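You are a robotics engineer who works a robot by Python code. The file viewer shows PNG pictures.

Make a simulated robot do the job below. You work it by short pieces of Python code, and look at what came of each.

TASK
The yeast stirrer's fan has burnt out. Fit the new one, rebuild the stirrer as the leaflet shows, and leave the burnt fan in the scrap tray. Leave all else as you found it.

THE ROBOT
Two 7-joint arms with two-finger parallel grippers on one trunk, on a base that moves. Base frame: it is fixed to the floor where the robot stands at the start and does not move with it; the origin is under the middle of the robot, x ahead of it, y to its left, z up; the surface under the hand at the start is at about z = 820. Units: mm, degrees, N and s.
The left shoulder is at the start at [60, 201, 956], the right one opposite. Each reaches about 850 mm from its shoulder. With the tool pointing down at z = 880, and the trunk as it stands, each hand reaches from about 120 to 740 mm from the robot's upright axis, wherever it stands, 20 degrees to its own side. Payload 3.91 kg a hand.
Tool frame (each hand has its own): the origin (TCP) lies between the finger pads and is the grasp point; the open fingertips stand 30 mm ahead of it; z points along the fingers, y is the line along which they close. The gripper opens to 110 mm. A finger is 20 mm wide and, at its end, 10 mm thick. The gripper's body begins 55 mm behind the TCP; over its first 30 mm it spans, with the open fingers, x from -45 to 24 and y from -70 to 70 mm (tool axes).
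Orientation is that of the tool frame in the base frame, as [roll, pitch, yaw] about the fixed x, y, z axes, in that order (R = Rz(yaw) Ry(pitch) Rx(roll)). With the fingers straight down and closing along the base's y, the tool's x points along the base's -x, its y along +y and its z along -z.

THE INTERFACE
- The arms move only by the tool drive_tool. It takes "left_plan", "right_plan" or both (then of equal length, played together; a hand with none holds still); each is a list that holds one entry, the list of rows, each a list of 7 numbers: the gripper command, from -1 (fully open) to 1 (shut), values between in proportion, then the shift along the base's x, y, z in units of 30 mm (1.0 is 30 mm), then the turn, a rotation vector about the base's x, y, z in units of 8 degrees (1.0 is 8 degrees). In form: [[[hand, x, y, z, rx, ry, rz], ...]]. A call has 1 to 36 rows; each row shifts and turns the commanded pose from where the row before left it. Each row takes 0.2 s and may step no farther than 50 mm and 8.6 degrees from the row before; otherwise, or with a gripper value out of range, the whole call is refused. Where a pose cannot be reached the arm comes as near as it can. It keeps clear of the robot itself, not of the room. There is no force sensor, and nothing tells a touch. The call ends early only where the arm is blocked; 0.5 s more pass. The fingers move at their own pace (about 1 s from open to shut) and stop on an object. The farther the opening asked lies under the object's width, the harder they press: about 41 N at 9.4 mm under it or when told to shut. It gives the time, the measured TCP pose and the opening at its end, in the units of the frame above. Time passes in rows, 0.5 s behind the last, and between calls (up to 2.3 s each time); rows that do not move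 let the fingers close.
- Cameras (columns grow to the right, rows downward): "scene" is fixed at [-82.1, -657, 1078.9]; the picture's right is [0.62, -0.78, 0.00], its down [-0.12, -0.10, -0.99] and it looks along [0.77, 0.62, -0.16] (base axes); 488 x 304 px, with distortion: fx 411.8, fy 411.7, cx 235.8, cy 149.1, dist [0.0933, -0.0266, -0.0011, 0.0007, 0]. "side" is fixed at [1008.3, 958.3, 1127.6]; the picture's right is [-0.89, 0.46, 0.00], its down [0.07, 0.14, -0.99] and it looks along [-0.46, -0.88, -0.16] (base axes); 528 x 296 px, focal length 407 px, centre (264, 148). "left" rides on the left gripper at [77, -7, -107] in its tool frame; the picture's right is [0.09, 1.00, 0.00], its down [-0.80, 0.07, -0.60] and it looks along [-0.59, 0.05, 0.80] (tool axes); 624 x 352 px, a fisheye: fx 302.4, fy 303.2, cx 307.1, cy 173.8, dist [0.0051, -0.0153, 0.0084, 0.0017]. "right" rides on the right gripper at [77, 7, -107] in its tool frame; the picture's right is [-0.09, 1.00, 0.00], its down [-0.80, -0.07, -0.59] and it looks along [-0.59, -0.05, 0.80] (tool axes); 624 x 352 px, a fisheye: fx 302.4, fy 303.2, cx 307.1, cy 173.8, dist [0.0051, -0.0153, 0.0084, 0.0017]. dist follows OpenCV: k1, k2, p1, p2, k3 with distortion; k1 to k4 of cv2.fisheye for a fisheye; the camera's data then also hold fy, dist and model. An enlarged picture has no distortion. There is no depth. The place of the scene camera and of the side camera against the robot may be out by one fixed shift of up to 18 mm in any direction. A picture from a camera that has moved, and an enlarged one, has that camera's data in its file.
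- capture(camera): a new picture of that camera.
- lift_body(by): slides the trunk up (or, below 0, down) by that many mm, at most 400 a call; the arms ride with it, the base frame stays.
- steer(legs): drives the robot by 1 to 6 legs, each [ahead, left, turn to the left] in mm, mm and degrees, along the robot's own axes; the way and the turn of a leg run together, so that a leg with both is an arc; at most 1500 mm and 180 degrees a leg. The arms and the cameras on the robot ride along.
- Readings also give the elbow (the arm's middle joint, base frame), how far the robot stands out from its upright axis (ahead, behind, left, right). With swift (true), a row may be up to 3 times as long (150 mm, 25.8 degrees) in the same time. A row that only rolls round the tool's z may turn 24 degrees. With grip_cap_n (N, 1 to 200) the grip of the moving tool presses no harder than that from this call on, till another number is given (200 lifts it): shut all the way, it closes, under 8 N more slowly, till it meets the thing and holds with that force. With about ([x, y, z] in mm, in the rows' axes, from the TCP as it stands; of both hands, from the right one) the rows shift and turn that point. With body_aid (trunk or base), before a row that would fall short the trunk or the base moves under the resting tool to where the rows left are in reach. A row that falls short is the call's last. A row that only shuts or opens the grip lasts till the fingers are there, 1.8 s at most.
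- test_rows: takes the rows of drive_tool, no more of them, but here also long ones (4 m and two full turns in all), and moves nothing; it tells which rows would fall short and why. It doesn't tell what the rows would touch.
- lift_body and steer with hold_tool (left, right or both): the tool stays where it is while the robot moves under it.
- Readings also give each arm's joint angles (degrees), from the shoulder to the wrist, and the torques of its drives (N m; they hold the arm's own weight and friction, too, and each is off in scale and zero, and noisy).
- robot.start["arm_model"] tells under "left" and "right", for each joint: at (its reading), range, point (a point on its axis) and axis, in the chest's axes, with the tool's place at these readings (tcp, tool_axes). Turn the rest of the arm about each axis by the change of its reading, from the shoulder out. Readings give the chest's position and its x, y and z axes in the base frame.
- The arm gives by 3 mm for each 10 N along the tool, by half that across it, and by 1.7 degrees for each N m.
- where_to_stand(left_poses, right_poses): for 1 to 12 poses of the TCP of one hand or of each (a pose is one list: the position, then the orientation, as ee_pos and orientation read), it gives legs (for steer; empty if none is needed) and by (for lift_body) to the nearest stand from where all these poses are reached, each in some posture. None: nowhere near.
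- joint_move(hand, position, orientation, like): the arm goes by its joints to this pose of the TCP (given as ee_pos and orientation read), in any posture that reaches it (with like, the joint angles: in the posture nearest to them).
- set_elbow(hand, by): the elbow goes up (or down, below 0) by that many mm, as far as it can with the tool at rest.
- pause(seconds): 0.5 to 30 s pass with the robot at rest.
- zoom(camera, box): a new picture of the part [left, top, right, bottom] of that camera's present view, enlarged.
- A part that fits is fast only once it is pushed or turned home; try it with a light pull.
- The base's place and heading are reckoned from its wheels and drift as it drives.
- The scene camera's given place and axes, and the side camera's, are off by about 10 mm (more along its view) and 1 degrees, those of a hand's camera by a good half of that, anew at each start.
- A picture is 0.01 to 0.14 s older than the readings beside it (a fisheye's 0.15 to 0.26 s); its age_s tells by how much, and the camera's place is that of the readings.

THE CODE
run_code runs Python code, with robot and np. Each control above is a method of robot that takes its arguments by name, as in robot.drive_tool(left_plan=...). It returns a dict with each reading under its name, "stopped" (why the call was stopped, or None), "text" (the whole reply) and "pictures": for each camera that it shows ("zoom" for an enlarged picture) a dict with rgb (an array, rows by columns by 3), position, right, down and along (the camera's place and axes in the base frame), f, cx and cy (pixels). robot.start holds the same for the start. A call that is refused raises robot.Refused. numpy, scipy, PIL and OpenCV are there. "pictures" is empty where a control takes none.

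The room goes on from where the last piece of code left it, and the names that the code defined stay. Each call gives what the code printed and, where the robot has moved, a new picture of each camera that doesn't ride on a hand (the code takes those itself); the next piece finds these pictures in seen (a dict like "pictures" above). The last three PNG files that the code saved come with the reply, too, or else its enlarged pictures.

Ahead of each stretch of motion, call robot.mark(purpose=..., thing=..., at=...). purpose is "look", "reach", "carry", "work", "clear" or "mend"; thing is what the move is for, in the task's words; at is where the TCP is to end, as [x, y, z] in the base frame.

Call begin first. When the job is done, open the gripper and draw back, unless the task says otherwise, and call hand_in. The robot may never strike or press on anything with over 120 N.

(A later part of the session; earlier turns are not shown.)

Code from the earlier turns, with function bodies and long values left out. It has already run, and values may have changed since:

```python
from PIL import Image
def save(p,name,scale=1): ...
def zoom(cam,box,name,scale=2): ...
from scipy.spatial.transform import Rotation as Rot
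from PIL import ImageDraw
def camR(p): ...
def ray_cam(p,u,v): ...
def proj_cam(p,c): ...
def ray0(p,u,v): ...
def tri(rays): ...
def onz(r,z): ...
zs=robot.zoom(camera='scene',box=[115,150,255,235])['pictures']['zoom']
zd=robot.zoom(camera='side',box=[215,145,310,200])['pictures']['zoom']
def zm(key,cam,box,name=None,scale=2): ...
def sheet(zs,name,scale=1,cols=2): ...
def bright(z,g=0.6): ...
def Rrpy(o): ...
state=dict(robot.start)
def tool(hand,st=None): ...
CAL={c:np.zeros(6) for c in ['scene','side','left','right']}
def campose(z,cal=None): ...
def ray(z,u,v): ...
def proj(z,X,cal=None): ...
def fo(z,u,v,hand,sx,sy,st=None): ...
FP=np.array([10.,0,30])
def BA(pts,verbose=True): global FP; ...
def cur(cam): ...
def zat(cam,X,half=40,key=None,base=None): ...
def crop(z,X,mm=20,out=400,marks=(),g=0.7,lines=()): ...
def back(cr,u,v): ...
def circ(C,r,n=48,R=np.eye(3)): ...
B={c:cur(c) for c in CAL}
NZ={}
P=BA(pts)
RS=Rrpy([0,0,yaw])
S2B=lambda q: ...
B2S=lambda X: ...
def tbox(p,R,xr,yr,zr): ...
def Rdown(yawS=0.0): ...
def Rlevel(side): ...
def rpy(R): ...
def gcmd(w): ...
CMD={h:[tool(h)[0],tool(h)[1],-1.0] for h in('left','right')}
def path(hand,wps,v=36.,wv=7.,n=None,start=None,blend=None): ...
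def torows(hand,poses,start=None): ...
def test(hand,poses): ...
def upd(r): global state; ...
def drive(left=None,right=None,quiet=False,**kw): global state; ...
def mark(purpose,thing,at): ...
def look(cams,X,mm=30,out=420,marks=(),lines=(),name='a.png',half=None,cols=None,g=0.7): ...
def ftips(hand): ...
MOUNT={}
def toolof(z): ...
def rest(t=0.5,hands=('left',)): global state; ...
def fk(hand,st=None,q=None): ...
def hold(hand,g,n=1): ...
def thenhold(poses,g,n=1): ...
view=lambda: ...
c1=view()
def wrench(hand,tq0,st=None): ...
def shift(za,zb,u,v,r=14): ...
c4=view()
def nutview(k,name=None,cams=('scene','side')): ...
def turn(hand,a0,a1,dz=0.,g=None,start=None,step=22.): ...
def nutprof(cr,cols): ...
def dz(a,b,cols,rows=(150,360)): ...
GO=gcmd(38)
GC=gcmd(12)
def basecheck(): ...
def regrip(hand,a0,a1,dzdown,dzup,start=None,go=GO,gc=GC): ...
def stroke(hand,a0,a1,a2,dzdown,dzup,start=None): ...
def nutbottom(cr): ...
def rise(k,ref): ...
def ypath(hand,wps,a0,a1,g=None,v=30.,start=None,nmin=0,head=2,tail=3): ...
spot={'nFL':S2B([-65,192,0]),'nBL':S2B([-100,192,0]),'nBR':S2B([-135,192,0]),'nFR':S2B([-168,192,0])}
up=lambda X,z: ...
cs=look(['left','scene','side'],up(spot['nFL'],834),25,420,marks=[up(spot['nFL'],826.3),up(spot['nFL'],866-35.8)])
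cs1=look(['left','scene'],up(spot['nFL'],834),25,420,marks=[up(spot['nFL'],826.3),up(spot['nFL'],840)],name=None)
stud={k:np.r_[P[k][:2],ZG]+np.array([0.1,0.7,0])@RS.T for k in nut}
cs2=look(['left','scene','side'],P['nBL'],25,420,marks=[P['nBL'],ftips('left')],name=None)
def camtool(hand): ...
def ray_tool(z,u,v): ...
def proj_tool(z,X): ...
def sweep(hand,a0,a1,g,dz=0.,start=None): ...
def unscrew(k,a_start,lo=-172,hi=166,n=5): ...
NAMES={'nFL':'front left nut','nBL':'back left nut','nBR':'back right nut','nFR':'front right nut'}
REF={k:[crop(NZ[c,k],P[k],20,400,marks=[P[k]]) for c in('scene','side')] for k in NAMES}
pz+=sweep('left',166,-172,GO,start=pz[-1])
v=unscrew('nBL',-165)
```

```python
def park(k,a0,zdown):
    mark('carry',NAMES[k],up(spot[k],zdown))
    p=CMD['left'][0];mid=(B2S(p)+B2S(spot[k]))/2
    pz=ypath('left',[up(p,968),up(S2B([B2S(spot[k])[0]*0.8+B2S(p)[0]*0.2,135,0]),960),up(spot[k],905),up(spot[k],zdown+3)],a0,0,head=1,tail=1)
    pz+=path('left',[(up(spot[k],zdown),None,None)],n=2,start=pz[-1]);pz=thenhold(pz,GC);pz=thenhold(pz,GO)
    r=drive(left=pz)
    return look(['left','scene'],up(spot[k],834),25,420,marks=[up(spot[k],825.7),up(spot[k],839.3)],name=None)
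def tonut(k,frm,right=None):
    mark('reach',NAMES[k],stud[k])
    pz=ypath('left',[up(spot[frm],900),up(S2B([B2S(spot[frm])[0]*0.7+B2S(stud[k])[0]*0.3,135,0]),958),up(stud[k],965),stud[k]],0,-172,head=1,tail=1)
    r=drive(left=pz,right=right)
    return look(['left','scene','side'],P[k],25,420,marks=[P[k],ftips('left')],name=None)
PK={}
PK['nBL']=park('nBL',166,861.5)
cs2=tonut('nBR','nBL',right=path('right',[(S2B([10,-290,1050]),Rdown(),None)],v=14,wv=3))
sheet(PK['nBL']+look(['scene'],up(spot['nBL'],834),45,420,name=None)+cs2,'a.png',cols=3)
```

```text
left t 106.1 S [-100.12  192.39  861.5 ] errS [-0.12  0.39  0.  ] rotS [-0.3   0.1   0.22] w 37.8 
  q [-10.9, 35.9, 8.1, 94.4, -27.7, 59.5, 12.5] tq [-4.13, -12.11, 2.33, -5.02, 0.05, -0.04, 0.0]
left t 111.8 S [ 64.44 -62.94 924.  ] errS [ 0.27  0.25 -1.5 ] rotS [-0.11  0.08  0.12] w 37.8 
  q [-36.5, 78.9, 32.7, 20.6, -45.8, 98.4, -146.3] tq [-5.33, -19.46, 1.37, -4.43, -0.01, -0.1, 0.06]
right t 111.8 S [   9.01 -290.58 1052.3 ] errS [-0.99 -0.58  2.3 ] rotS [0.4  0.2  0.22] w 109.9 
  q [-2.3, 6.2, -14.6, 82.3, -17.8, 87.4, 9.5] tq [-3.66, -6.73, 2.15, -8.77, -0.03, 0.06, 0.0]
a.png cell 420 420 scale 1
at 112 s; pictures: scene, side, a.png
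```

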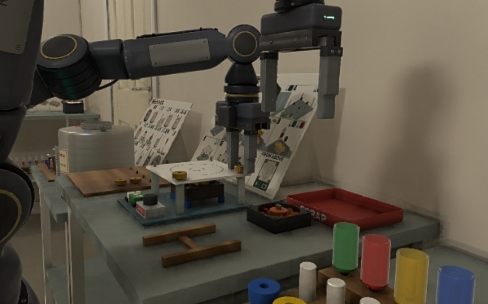

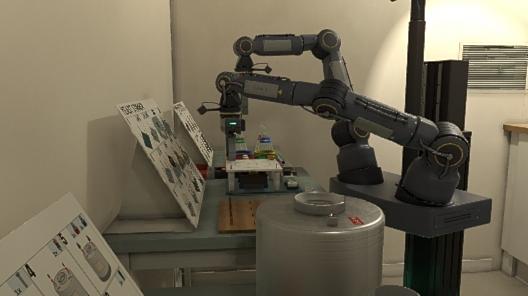

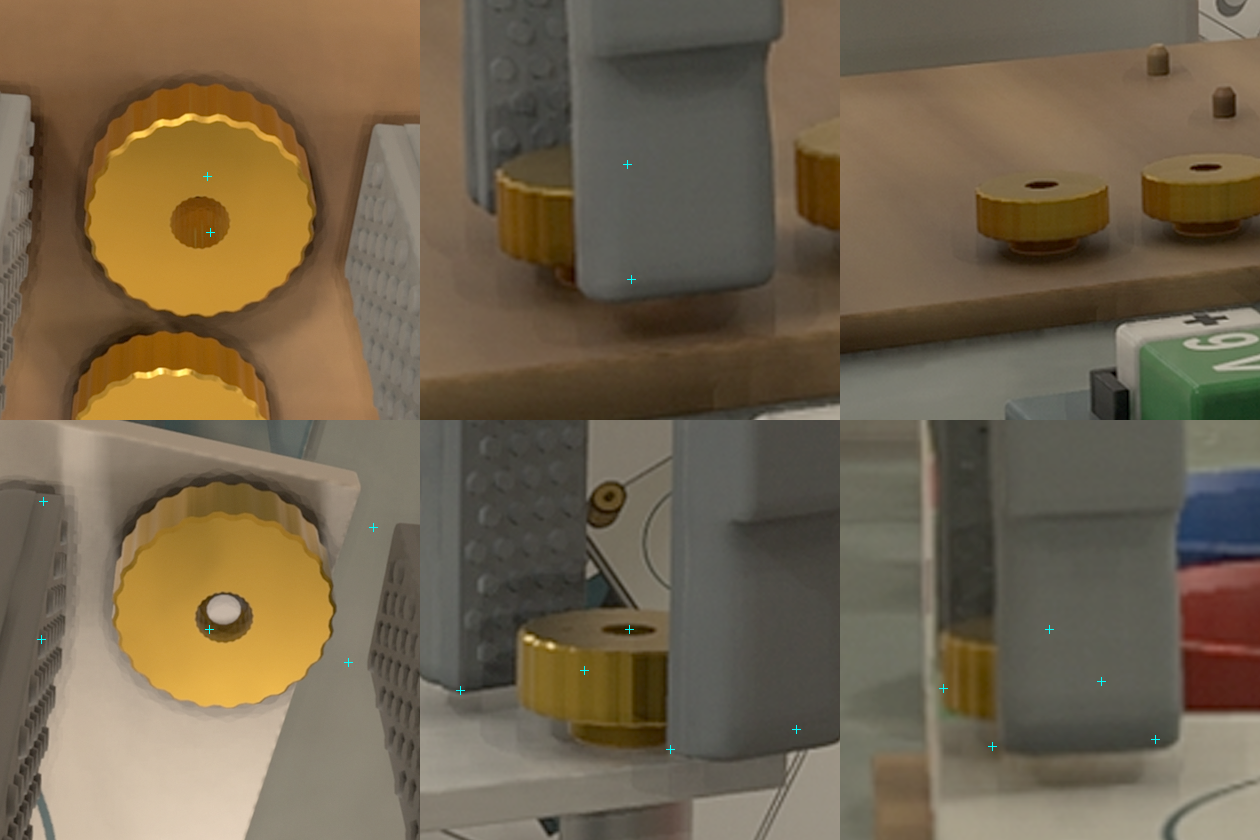

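```python
print(onz(ray_tool(*back(cs2[0],224,197)),925.0-903.9),state['chest position'])
pz=sweep('left',-172,166,GO);pz+=sweep('left',166,-172,GO,4,start=pz[-1]);test('left',pz)
pz=sweep('left',-172,166,GO,8);pz+=path('left',[(pz[-1][0]+[0,0,30],None,None)],start=pz[-1]);test('left',pz)
```

```text
[-0.03  0.   21.1 ] [1.9, -0.7, 956.4]
every row is in reach
left hand would fall short: row 15, 16 (row 15: joint 7 at its end (1 is at the shoulder); short by 0.0 mm and 3.0 degrees; the last pose is in reach with the trunk moved by 50.0 mm; with body_aid the robot looks for a place from which the rows are in reach)
at 112 s; pictures: scene, side
```

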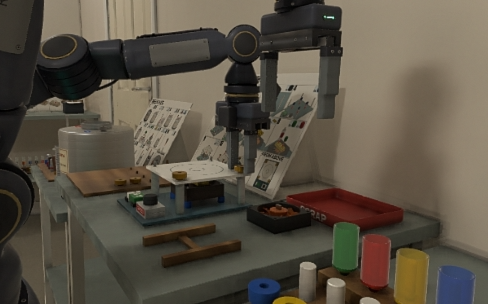

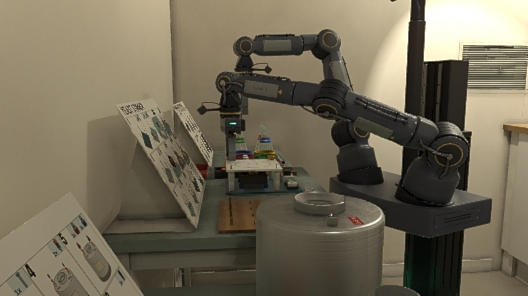

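```python
pz=sweep('left',-172,155,GO,8);pz+=path('left',[(pz[-1][0]+[0,0,30],None,None)],start=pz[-1]);test('left',pz)
pz=sweep('left',-172,-184,GO);test('left',pz)
v=unscrew('nBR',-172,lo=-184,hi=155)
sheet(v+look(['left'],P['nBR']+[0,0,8],20,400,name=None),'a.png',cols=3);basecheck()
```

```text
left hand would fall short: row 16 (row 16: joint 4, 7 at its end (1 is at the shoulder); short by 6.0 mm and 0.0 degrees; the last pose is in reach with the trunk moved by 50.0 mm; with body_aid the robot looks for a place from which the rows are in reach)
every row is in reach
327 0.91 rise [nan nan] errS [0.36 0.29 0.8 ] yaw err 0.2 w 24.2 [-44.6, 78.2, -16.9, 19.5, 1.0, 95.9, 172.8] [ 3.7  -2.62 -0.03]
666 1.85 rise [ nan 1.21] errS [-0.23  1.78  0.85] yaw err 0.3 w 23.3 [-44.7, 78.6, -18.1, 18.5, 2.1, 96.6, 172.8] [ 4.12 -3.18 -0.14]
1005 2.79 rise [ nan 2.66] errS [ 0.37 -1.1   0.6 ] yaw err 0.4 w 24.6 [-45.0, 78.2, -19.3, 19.4, 3.3, 96.0, 172.5] [ 0.43 -1.21 -0.58]
1344 3.73 rise [ nan 3.51] errS [-0.92 -0.54  1.05] yaw err -0.2 w 23.1 [-44.9, 78.2, -19.5, 19.1, 3.6, 96.2, 172.0] [ 2.98  0.24 -0.66]
1683 4.67 rise [ nan 7.44] errS [ 1.72  0.93 -0.2 ] yaw err 0.2 w 24.8 [-44.5, 79.1, -19.1, 16.4, 3.3, 98.1, 172.3] [ 5.1  -0.25  2.79]
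a.png cell 400 400 scale 1
bFL scene (array([0.48, 2.54], dtype=float32), 0.913) side (array([ 0.22, -0.48], dtype=float32), 0.987)
bFR scene (array([-0.47, -0.07], dtype=float32), 0.995) side (array([ 0.28, -0.04], dtype=float32), 0.992)
knob scene (array([ 0.28, -0.17], dtype=float32), 0.994) side (array([ 0.03, -0.07], dtype=float32), 0.996)
bBL scene (array([-0.77, -0.06], dtype=float32), 0.958) side (array([0.53, 0.17], dtype=float32), 0.993)
at 149 s; pictures: scene, side, a.png
```

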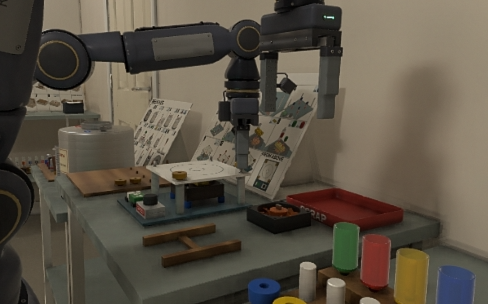

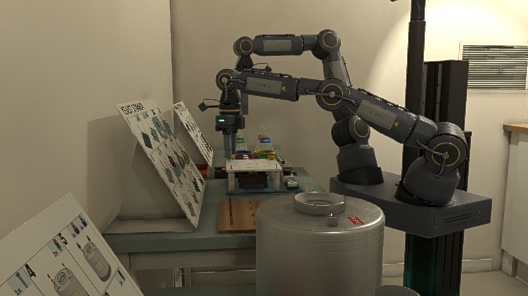

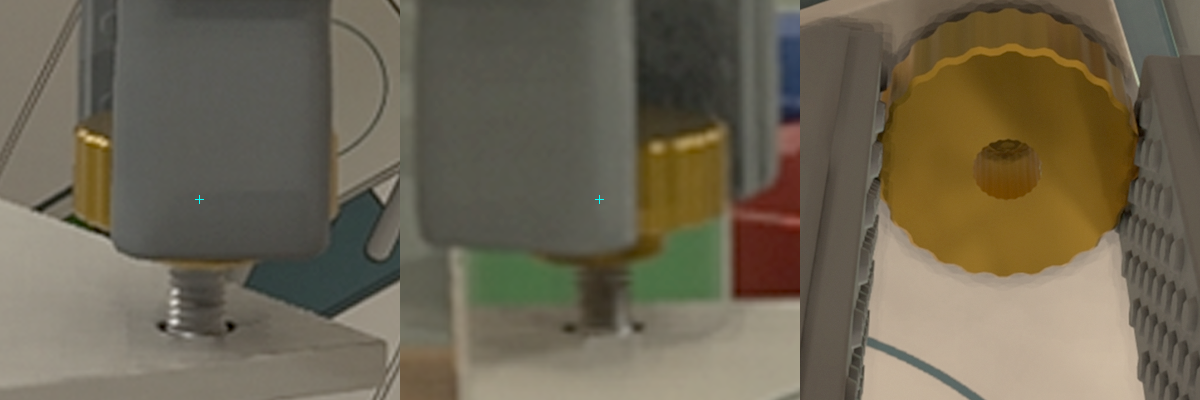

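```python
k='nBR';zdown=861.5
p=CMD['left'][0]
pz=path('left',[(up(p,943),None,None)],n=2)
pz+=ypath('left',[up(p,947),up(S2B([30,-10,0]),960),up(S2B([-100,135,0]),958),up(spot[k],905),up(spot[k],zdown+3)],155,0,head=0,tail=1,start=pz[-1])
pz+=path('left',[(up(spot[k],zdown),None,None)],n=2,start=pz[-1]);pz=thenhold(pz,GC);pz=thenhold(pz,GO)
t=robot.test_rows(left_plan=[torows('left',pz)]);print(t['text'])
if 'every row' in t['text']:
    mark('carry',NAMES[k],up(spot[k],zdown));r=drive(left=pz)
    PK[k]=look(['left','scene'],up(spot[k],834),25,420,marks=[up(spot[k],825.7),up(spot[k],839.3)],name=None)
    cs2=tonut('nFR','nBR')
    sheet(PK[k]+look(['scene'],up(spot['nBL'],834),60,420,name=None)+cs2,'a.png',cols=3)
    pz=sweep('left',-172,162,GO);pz+=sweep('left',162,-177,GO,4,start=pz[-1]);test('left',pz)
```

```text
every row is in reach
left t 154.6 S [-136.2   193.04  862.2 ] errS [-1.2   1.04  0.7 ] rotS [-0.2  -0.    0.42] w 37.9 
  q [-16.5, 30.6, -0.3, 102.4, -23.3, 55.0, 9.7] tq [-4.1, -11.26, 1.73, -4.55, -0.01, -0.14, 0.07]
left t 159.6 S [-62.43 -63.1  924.1 ] errS [ 1.39  0.07 -1.4 ] rotS [0.1  0.01 0.22] w 37.9 
  q [-26.3, 56.3, 38.3, 72.1, -42.9, 82.0, -123.4] tq [-4.09, -15.04, 3.7, -4.48, 0.02, -0.18, 0.06]
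a.png cell 420 420 scale 1
every row is in reach
at 160 s; pictures: scene, side, a.png
```

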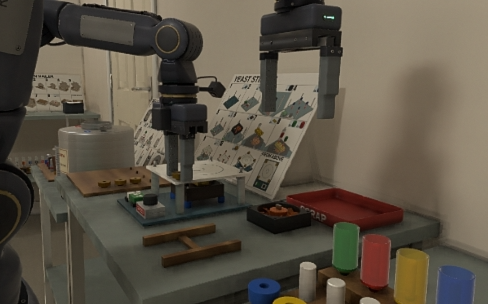

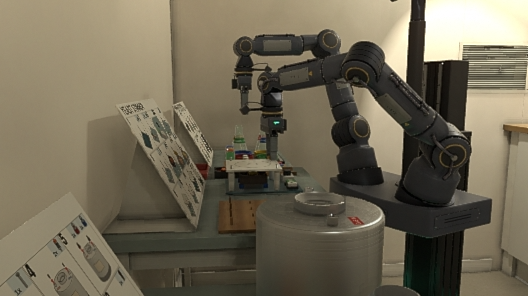

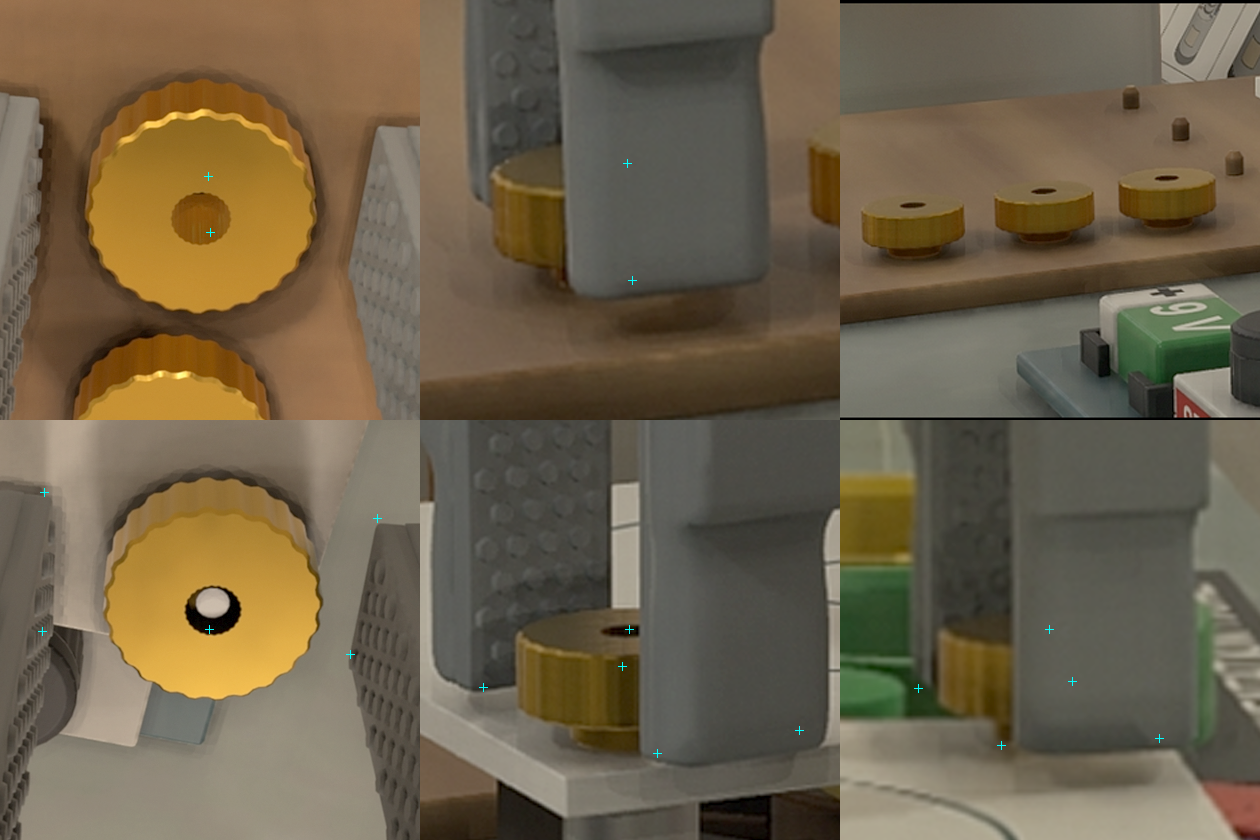

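```python
print(onz(ray_tool(*back(cs2[0],213,189)),924.8-904.1))
pz=sweep('left',-172,152,GO);pz+=sweep('left',152,-190,GO,4,start=pz[-1]);t=robot.test_rows(left_plan=[torows('left',pz)]);print(t['text'])
if 'every row' in t['text']:
    v=unscrew('nFR',-172,lo=-190,hi=152)
    sheet(v+look(['left'],P['nFR']+[0,0,8],20,400,name=None),'a.png',cols=3);basecheck()
```

```text
[ 1.24  0.41 20.7 ]
every row is in reach
324 0.9 rise [nan nan] errS [0.75 0.89 0.  ] yaw err 0.3 w 24.6 [-64.6, 54.5, -32.4, 72.3, 11.3, 72.3, 167.1] [ 8.94  1.27 -0.67]
666 1.85 rise [1.5  1.24] errS [ 1.76 -0.32  1.05] yaw err 0.1 w 23.1 [-64.6, 54.3, -32.3, 72.2, 11.4, 72.4, 166.9] [ 5.55  3.16 -0.26]
1008 2.8 rise [ nan 2.54] errS [ 0.67 -0.01  0.9 ] yaw err 0.2 w 25.1 [-64.8, 54.4, -32.8, 71.9, 11.7, 72.9, 166.8] [ 5.41  2.35 -0.06]
1350 3.75 rise [ nan 3.57] errS [0.54 0.59 1.25] yaw err 0.3 w 23.0 [-65.3, 54.7, -33.8, 71.9, 12.5, 73.0, 166.5] [4.44 1.27 2.6 ]
1692 4.7 rise [nan nan] errS [-0.61  0.24  0.2 ] yaw err 0.1 w 24.5 [-64.9, 54.3, -32.9, 71.4, 11.5, 73.7, 166.7] [8.23 1.59 2.19]
a.png cell 400 400 scale 1
bFL scene (array([-0.21,  0.76], dtype=float32), 0.918) side (array([ 0.25, -0.43], dtype=float32), 0.987)
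bFR scene (array([-0.47, -0.04], dtype=float32), 0.997) side (array([ 0.37, -0.02], dtype=float32), 0.992)
knob scene (array([-0.33, -0.09], dtype=float32), 0.996) side (array([ 0.32, -0.18], dtype=float32), 0.996)
bBL scene (array([-0.68, -0.09], dtype=float32), 0.962) side (array([0.62, 0.01], dtype=float32), 0.996)
at 197 s; pictures: scene, side, a.png
```

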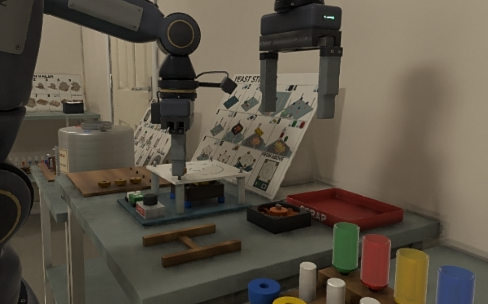

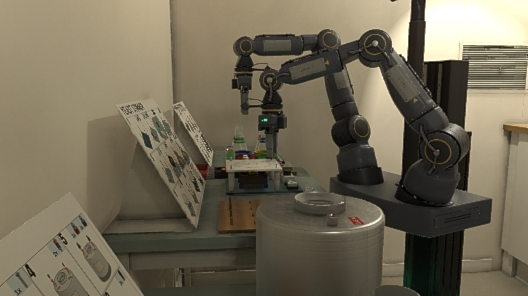

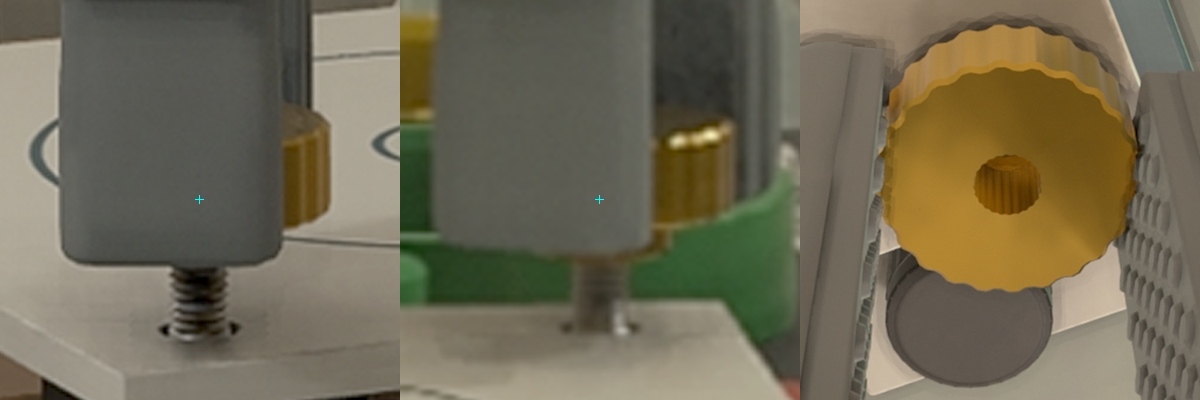

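```python
PK['nFR']=park('nFR',152,861.5)
sheet(PK['nFR'],'a.png',cols=2)
cs=[];SZ={}
for cam in['scene','side','right']:
    b=cur(cam)
    for k in['nFR','nFL','nBR','nBL']:
        X=up(P[k],895);z=zat(cam,X,40 if cam!='right' else 30,base=b);SZ[cam,k]=crop(z,X,16,320,marks=[up(P[k],890.3),up(P[k],902.3)]);cs.append(SZ[cam,k])
sheet(cs,'b.png',cols=4)
```

```text
left t 202.4 S [-167.42  192.82  861.9 ] errS [0.58 0.82 0.4 ] rotS [-0.    0.1   0.02] w 37.5 
  q [-24.3, 26.7, -10.4, 108.8, -18.9, 51.6, 5.8] tq [-3.34, -8.99, 1.2, -4.66, -0.01, -0.05, 0.05]
a.png cell 420 420 scale 1
b.png cell 320 320 scale 1
at 202 s; pictures: scene, side, a.png, b.png
```

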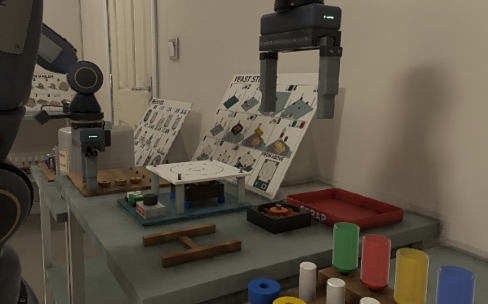

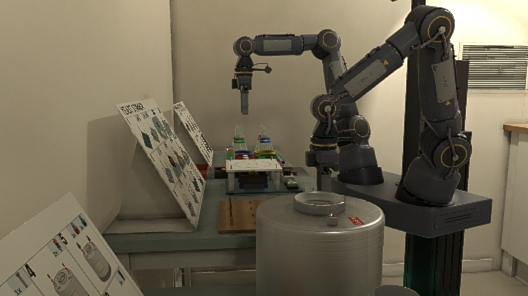

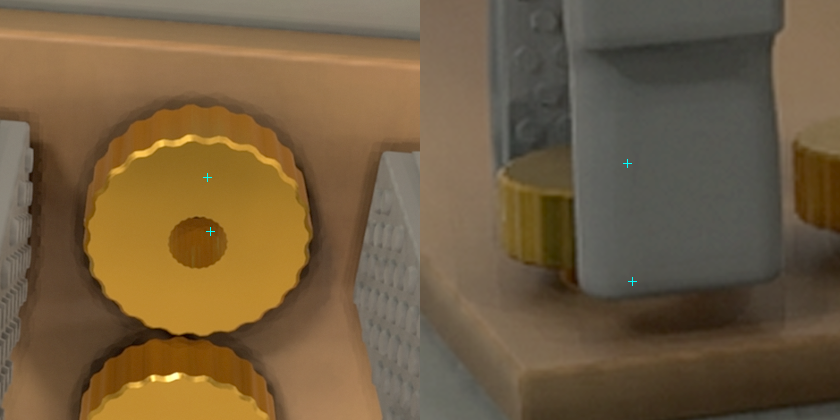

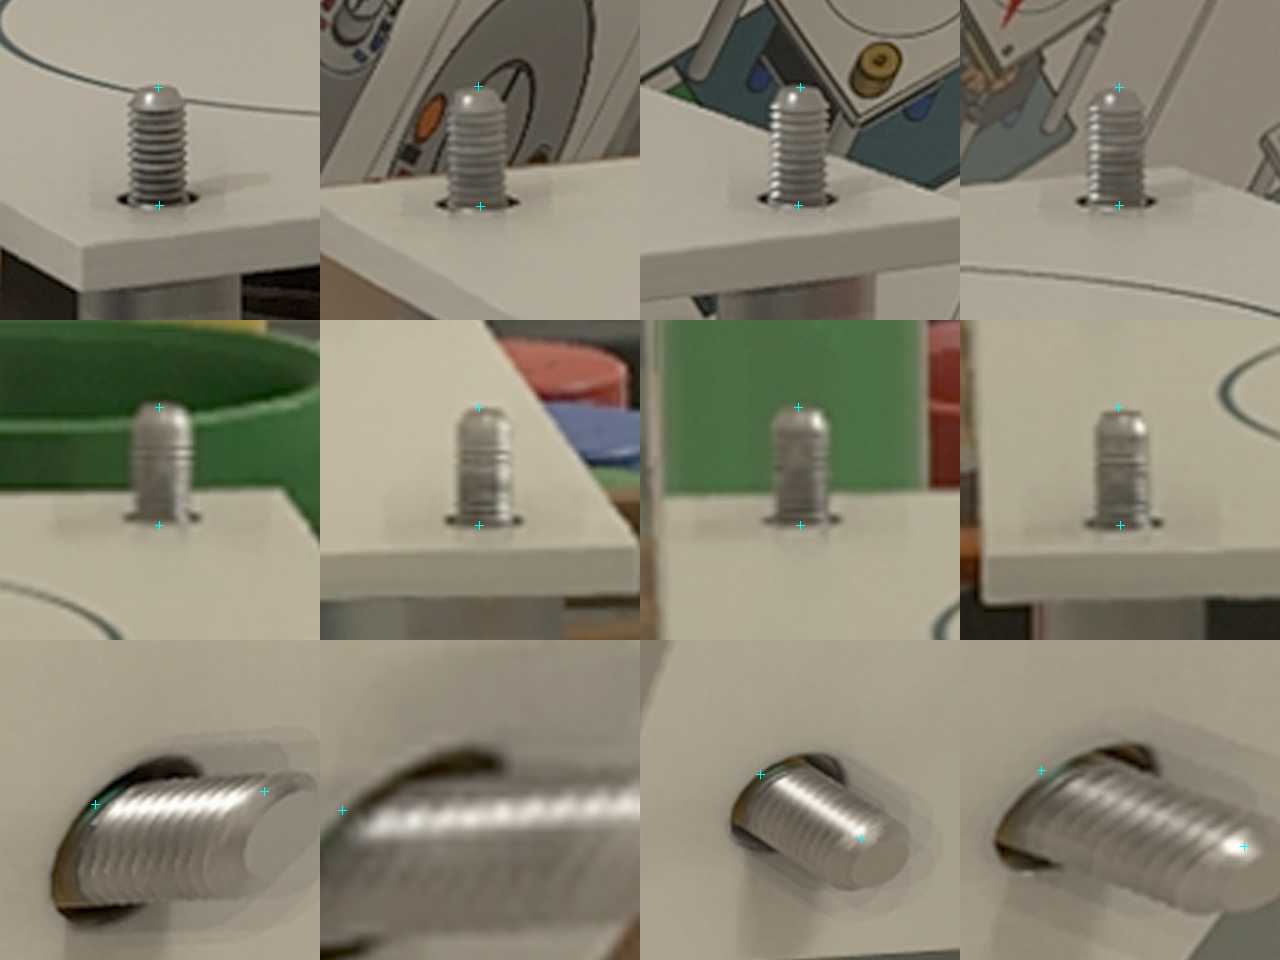

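```python
for n,a,b in[('knob',(305,412),(992,340)),('battery',(178,378),(1052,505))]:
    X,e=tri([ray(zs,a[0]/2.5,a[1]/2.5),ray(zd,b[0]/2.5,b[1]/2.5)]);print(n,B2S(X),e)
def gpath(hand,wps,R1,g=None,v=30.,wv=8.2,start=None,head=2,tail=2,nmin=0):
    p0,R0,g0=start or CMD[hand];rv=Rot.from_matrix(R1@R0.T).as_rotvec();ang=np.degrees(np.linalg.norm(rv))
    pz=ypath(hand,wps,0,0,g=g,v=v,start=start,nmin=max(nmin,int(np.ceil(ang/wv))+head+tail if ang>0.5 else 0));n=len(pz)
    f=np.clip((np.arange(1,n+1)-head)/max(n-head-tail,1),0,1) if ang>0.5 else np.arange(1,n+1)/n
    return [(p,Rot.from_rotvec(rv*ff).as_matrix()@R0,gg) for (p,_,gg),ff in zip(pz,f)]
ZP=888.3;RL=Rlevel(1);GP=gcmd(26)
pz=gpath('left',[up(spot['nFR'],935),S2B([-150,90,960]),S2B([-130,0,935]),S2B([-118,0,ZP+4])],RL,head=3,tail=4)
pz=[(p,R,GO if i<6 else GP) for i,(p,R,g) in enumerate(pz)]
for p,R,g in pz: print(B2S(p),R[:,2]@RS)
t=robot.test_rows(left_plan=[torows('left',pz)]);print(t['text'])
```

```text
knob [-110.13  -40.78  861.84] [0.06, 0.06]
battery [-108.42   53.92  845.48] [0.27, 0.27]
[-168.    192.    865.19] [ 0.  0. -1.]
[-168.    192.    871.85] [ 0.  0. -1.]
[-168.    192.    881.18] [ 0.  0. -1.]
[-168.    192.    892.88] [ 0.08  0.08 -0.99]
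[-168.    192.    906.66] [ 0.17  0.15 -0.97]
[-167.92  191.56  922.19] [ 0.26  0.21 -0.94]
[-166.34  182.61  935.9 ] [ 0.36  0.26 -0.9 ]
[-163.34  165.62  941.47] [ 0.45  0.29 -0.84]
[-160.12  147.32  945.95] [ 0.54  0.32 -0.78]
[-156.79  128.46  950.57] [ 0.63  0.33 -0.71]
[-153.41  109.31  955.27] [ 0.71  0.33 -0.63]
[-149.77   89.85  957.75] [ 0.78  0.32 -0.54]
[-145.75   70.87  954.68] [ 0.84  0.29 -0.45]
[-141.75   52.86  949.68] [ 0.9   0.26 -0.36]
[-137.93   35.69  944.91] [ 0.94  0.21 -0.26]
[-134.36   19.63  940.45] [ 0.97  0.15 -0.17]
[-130.61    6.23  933.96] [ 0.99  0.08 -0.08]
[-126.54    0.4   922.48] [ 1. -0.  0.]
[-123.32   -0.    911.24] [ 1. -0.  0.]
[-120.8    -0.    902.27] [ 1. -0.  0.]
[-119.      0.    895.85] [ 1. -0.  0.]
[-118.     0.   892.3] [ 1. -0.  0.]
every row is in reach
at 202 s; pictures: scene, side
```

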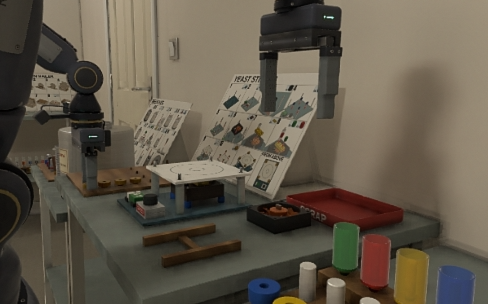

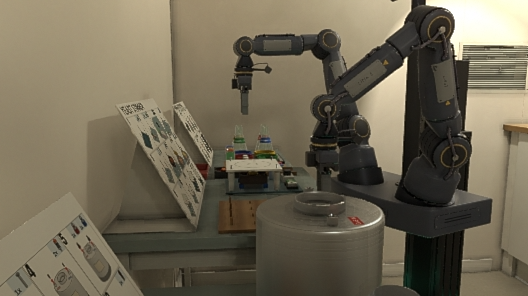

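```python
pz=gpath('left',[up(spot['nFR'],935),S2B([-150,90,960]),S2B([-130,0,935]),S2B([-118,0,ZP])],RL,head=3,tail=4)
pz=[(p,R,GO if i<6 else GP) for i,(p,R,g) in enumerate(pz)]
mark('reach','top plate',S2B([-80,0,ZP]))
r=drive(left=pz);print(state['left_elbow'],state['chest position'])
cs=look(['left','scene','side'],S2B([-90,0,ZP]),45,500,marks=[ftips('left'),S2B([-78,0,890.7]),S2B([-78,0,886])],name=None)
cs+=look(['scene'],S2B([-160,0,870]),110,500,name=None)
sheet(cs,'a.png',cols=2)
```

```text
left t 207.1 S [-116.72   -0.5   888.1 ] errS [ 1.28 -0.5  -0.2 ] rotS [ 0.2   0.1  -0.18] w 25.5 
  q [-60.4, 60.1, -12.2, 136.0, -149.0, 90.3, 88.3] tq [-2.14, -11.34, -0.52, -1.18, 0.06, 1.07, -0.01]
[204.0, 20.4, 1201.3] [2.4, -1.5, 955.4]
a.png cell 500 500 scale 1
at 207 s; pictures: scene, side, a.png
```

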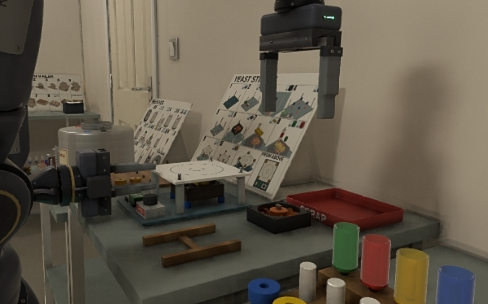

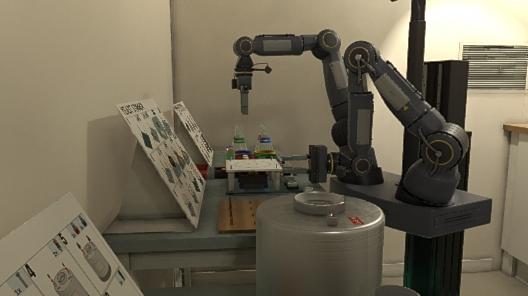

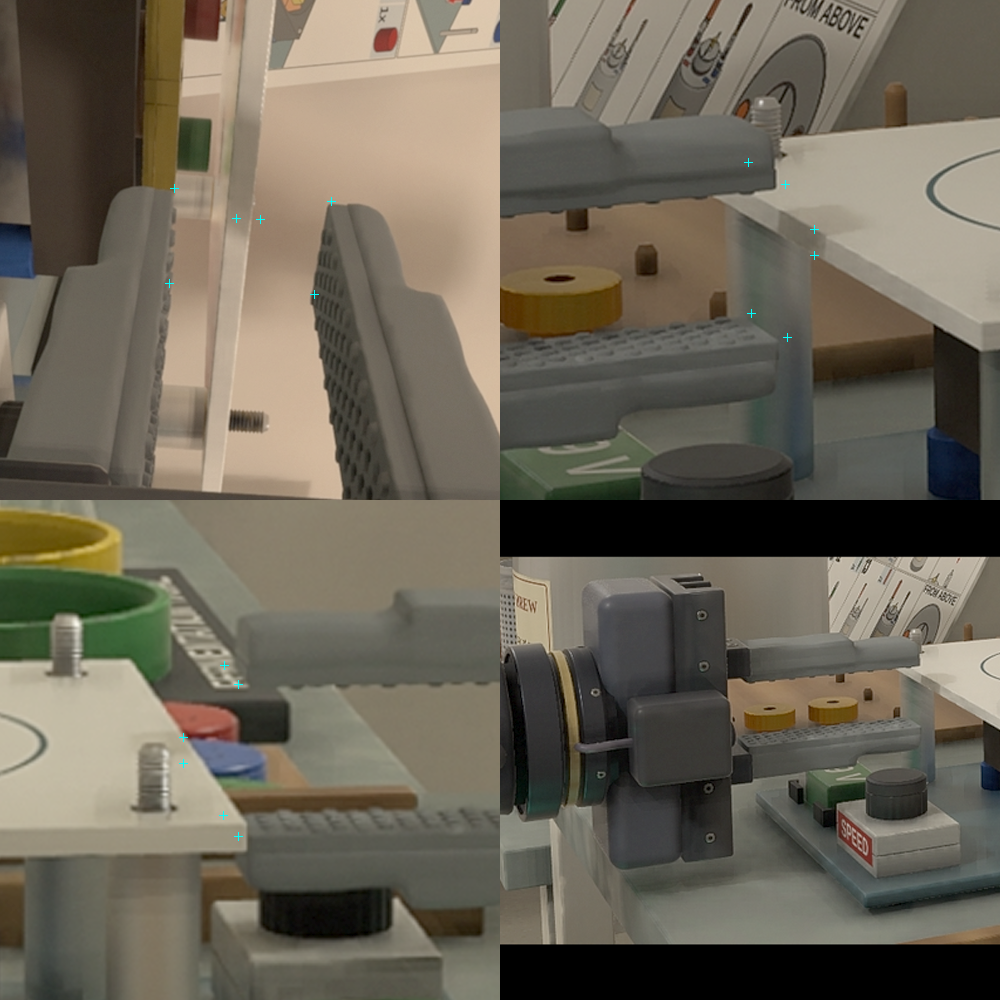

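```python
z=zat('left',S2B([-78,0,ZP]),45);cr=crop(z,S2B([-78,0,ZP]),30,900,g=0.8)
im=Image.fromarray(cr['rgb']);d=ImageDraw.Draw(im)
for y in(-2.35,2.35):
    q=(proj_tool(z,[[x,y,40] for x in(-40,0,25)])-cr['org'])*cr['s'];d.line([tuple(a) for a in q],fill=(0,255,255))
w=state['left_grip_width']
for sy in(-1,1):
    q=(proj_tool(z,[[FP[0],sy*(w/2+FP[1]),0],[FP[0],sy*(w/2+FP[1]),FP[2]],[-FP[0],sy*(w/2+FP[1]),FP[2]]])-cr['org'])*cr['s'];d.line([tuple(a) for a in q],fill=(255,0,255))
im.save('a.png')
cs=look(['scene','side'],S2B([-88,0,ZP]),25,600,marks=[ftips('left'),S2B([-78,0,890.7]),S2B([-78,0,886])],name='b.png')
print(B2S(toolof(z)[0]),B2S(fk('left')[0]))
```

```text
b.png cell 600 600 scale 1
[-116.71   -0.91  887.64] [-117.43   -1.36  889.71]
at 207 s; pictures: a.png, b.png
```

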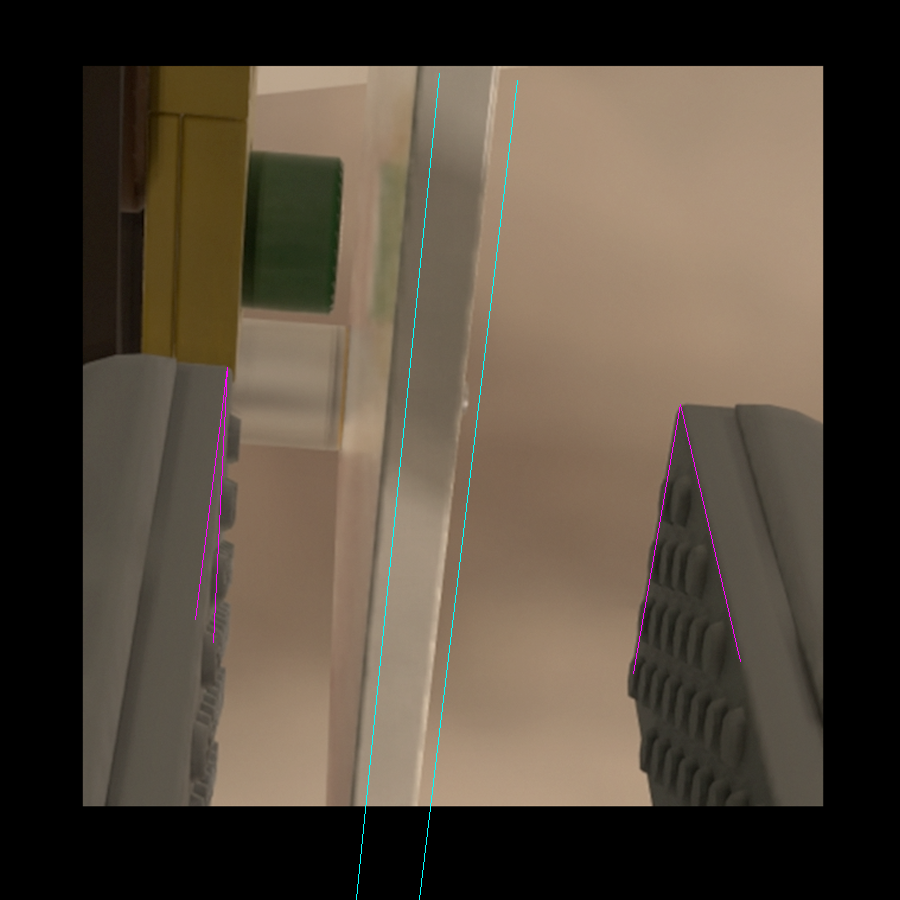

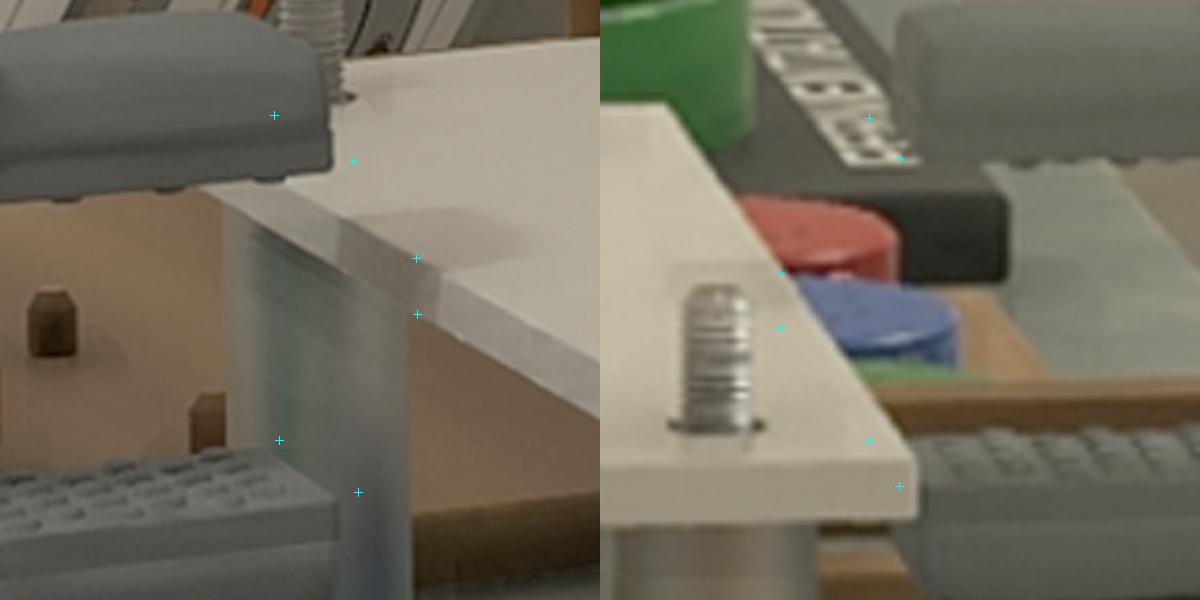

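```python
PG=S2B([-80,0,887.8])
pz=path('left',[(PG,None,None)],v=12);pz=thenhold(pz,GP);pz=thenhold(pz,1.0)
r=drive(left=pz);tqP=state['left_joint torques']
def studviews(z0=895,cams=('scene','side'),mm=16,out=320):
    cs=[]
    for cam in cams:
        for k in['nFR','nFL','nBR','nBL']:
            X=up(P[k],z0);z=zat(cam,X,40,base=B[cam]);cs.append(crop(z,X,mm,out,marks=[up(P[k],890.7),up(P[k],902.3)]))
    return cs
sv0=studviews()
mark('carry','top plate',PG+[0,0,24])
r=drive(left=path('left',[(PG+[0,0,21],None,None)],v=5));print(wrench('left',tqP))
sv1=studviews(900);sheet(sv0+sv1,'a.png',cols=4)
```

```text
left t 209.4 S [-80.58   0.06 888.8 ] errS [-0.58  0.06  1.  ] rotS [ 0.2   0.1  -0.18] w 4.6 
  q [-58.4, 60.0, -15.1, 130.0, -152.7, 84.5, 87.0] tq [-2.1, -10.66, -0.57, -0.95, -0.06, 0.45, -0.02]
left t 210.9 S [-80.21  -0.33 910.7 ] errS [-0.21 -0.33  1.9 ] rotS [ 0.    0.4  -0.28] w 4.5 
  q [-59.2, 55.4, -15.1, 130.9, -152.5, 81.2, 84.8] tq [-2.76, -11.91, -0.78, -2.27, -0.1, 1.34, -0.03]
[ 0.81 -0.94  2.77  0.02 -0.3   0.21]
a.png cell 320 320 scale 1
at 211 s; pictures: scene, side, a.png
```

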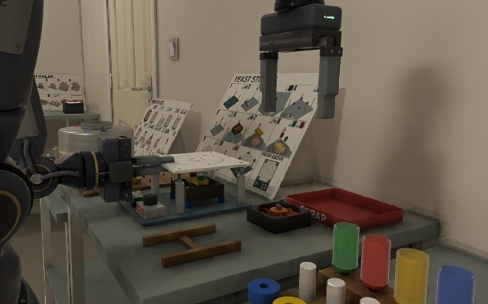

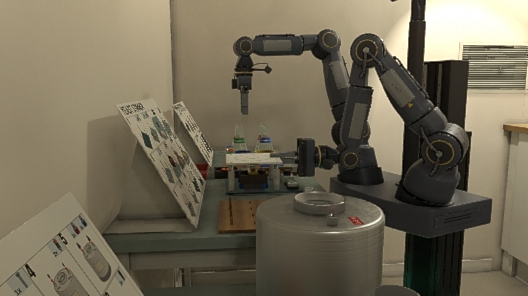

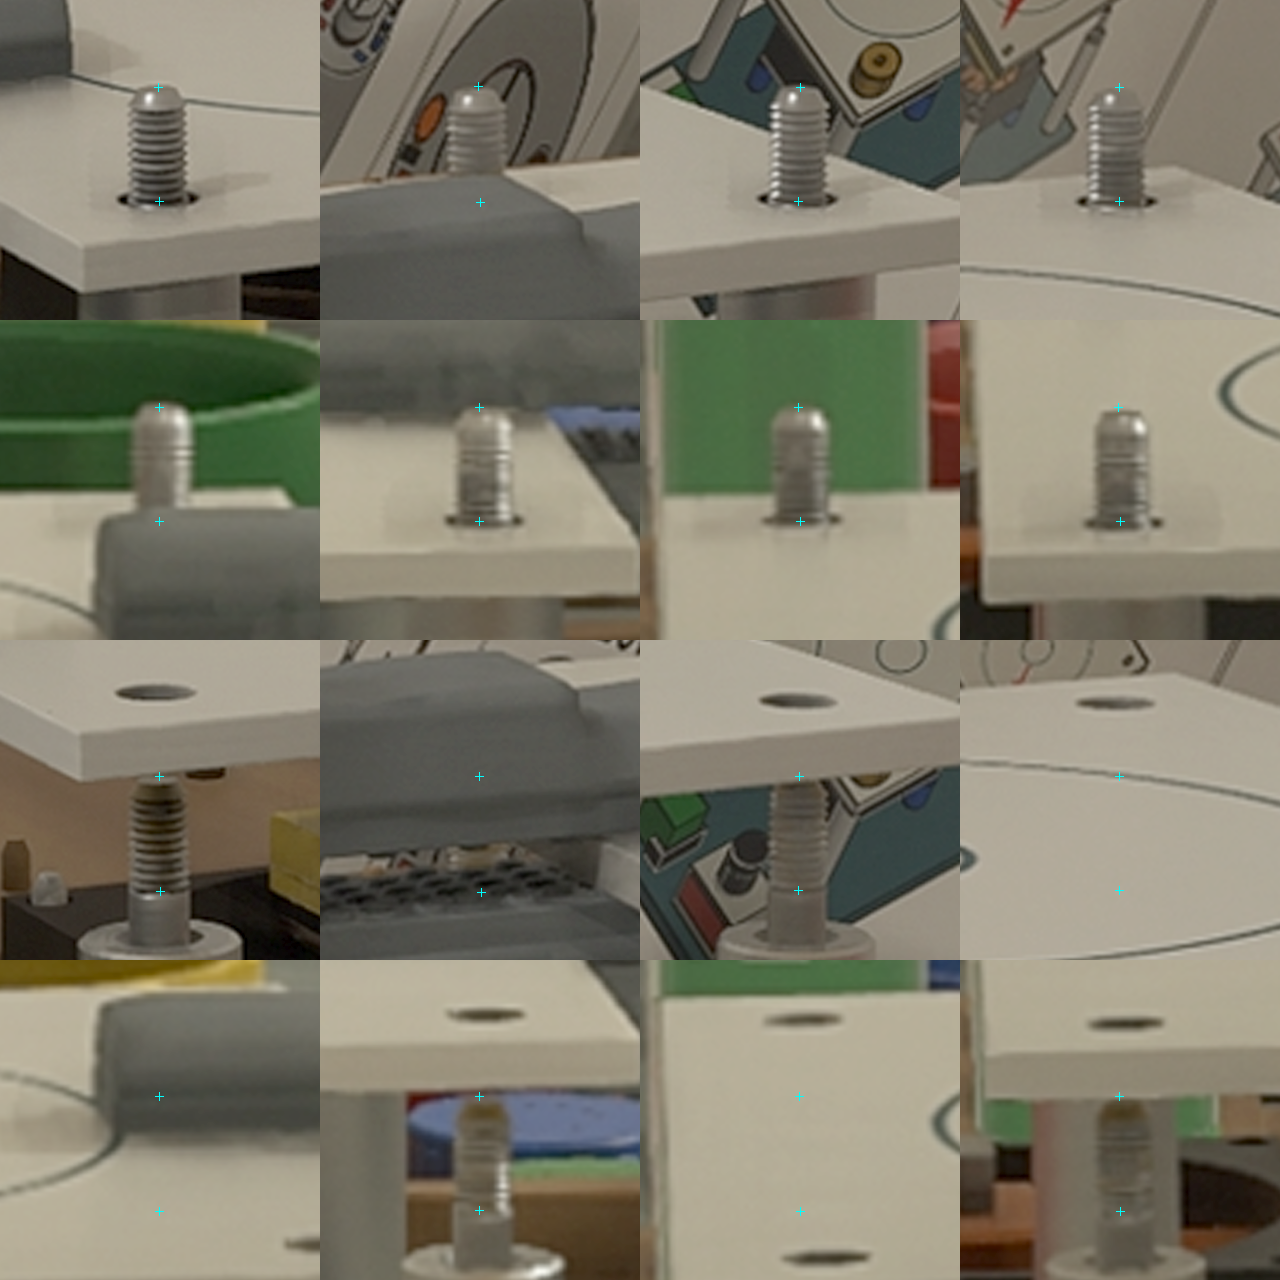

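```python
PLATE_UP=[CMD['left'][0].copy(),CMD['left'][1].copy()]
PPARK=S2B([-80,195,972])
pz=ypath('left',[up(PG,945),S2B([-80,100,968]),PPARK],0,0,v=30)
t=robot.test_rows(left_plan=[torows('left',pz)]);print(t['text'])
if 'every row' in t['text']:
    mark('carry','top plate',PPARK);r=drive(left=pz)
    F0=look(['scene','side','right','left'],S2B([0,0,868]),62,640,name='a.png',cols=2)
```

```text
left hand would fall short: row 6, 7, 8, 9, 10, 11, 12 (row 6: joint 5 at its end (1 is at the shoulder); short by 19.0 mm and 0.0 degrees; another posture of the arm reaches the last pose; with body_aid the robot looks for a place from which the rows are in reach)
at 211 s; pictures: scene, side
```

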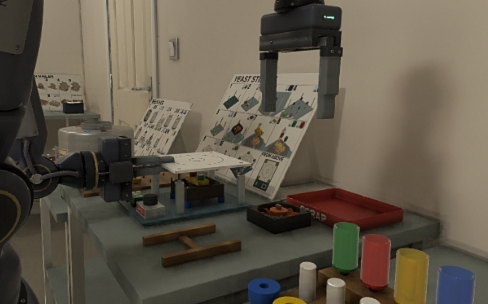

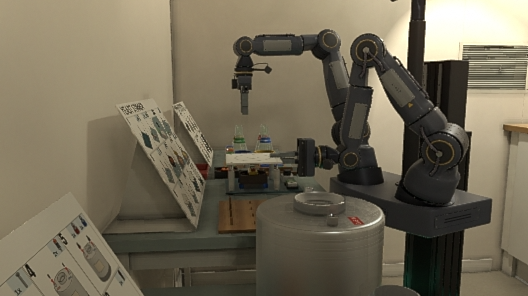

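```python
zk=zm('keg','side',[240,170,400,296]);
for u in(257,384):
    o,d=ray(B['side'],u,250);print('side tangent',B2S(o),d@RS)
for u in(58,134):
    o,d=ray(B['scene'],u,150);print('scene tangent',B2S(o),d@RS)
X,e=tri([ray(B['side'],320.5,215),ray(B['scene'],96,130)]);print('keg',B2S(X),e)
PPARK=S2B([-130,170,972]);RPARK=Rrpy([0,0,37])@RL
pz=gpath('left',[up(PG,945),PPARK],RPARK,v=28,wv=5,head=3,tail=0)
t=robot.test_rows(left_plan=[torows('left',pz)]);print(t['text'],len(pz))
```

```text
side tangent [  78.79 1183.42 1117.64] [-0.07 -0.92 -0.38]
side tangent [  78.79 1183.42 1117.64] [-0.36 -0.86 -0.37]
scene tangent [-340.79 -731.17 1067.55] [ 0.12  0.98 -0.16]
scene tangent [-340.79 -731.17 1067.55] [ 0.28  0.95 -0.17]
keg [-73.78 555.64 910.97] [0.26, 0.26]
every row is in reach 12
at 211 s; pictures: scene, side, 353_zoom.png
```

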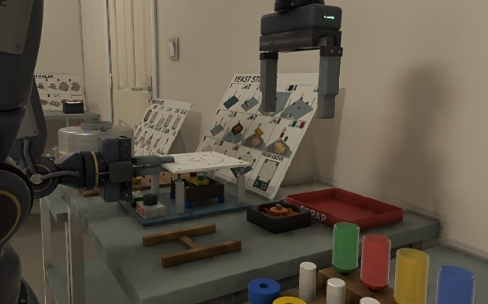

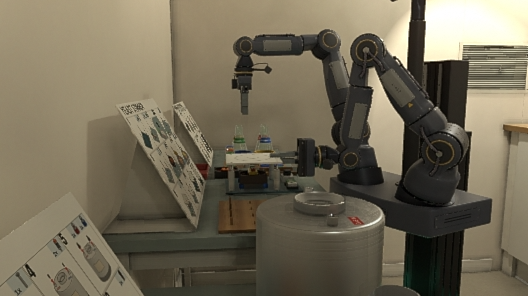

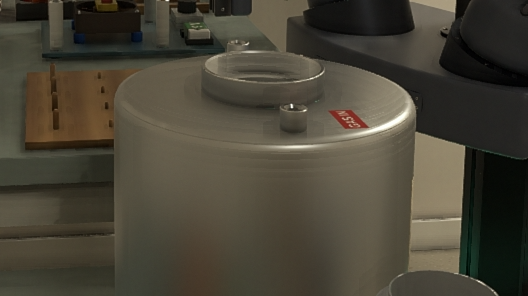

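```python
mark('carry','top plate',PPARK);r=drive(left=pz)
F0=look(['scene','side','right'],S2B([0,0,868]),62,800,name=None)
for c,n in zip(F0,'abc'): sheet([c],n+'.png',cols=1)
```

```text
left t 213.8 S [-128.57  167.56  972.5 ] errS [ 1.43 -2.44  0.5 ] rotS [-0.12  0.16 -0.08] w 4.5 
  q [-59.3, 38.7, -21.7, 136.4, -122.8, 80.2, 72.2] tq [-2.71, -8.55, -0.8, -3.01, -0.56, 1.39, 0.01]
a.png cell 800 800 scale 1
b.png cell 800 800 scale 1
c.png cell 800 800 scale 1
at 214 s; pictures: scene, side, a.png, b.png, c.png
```

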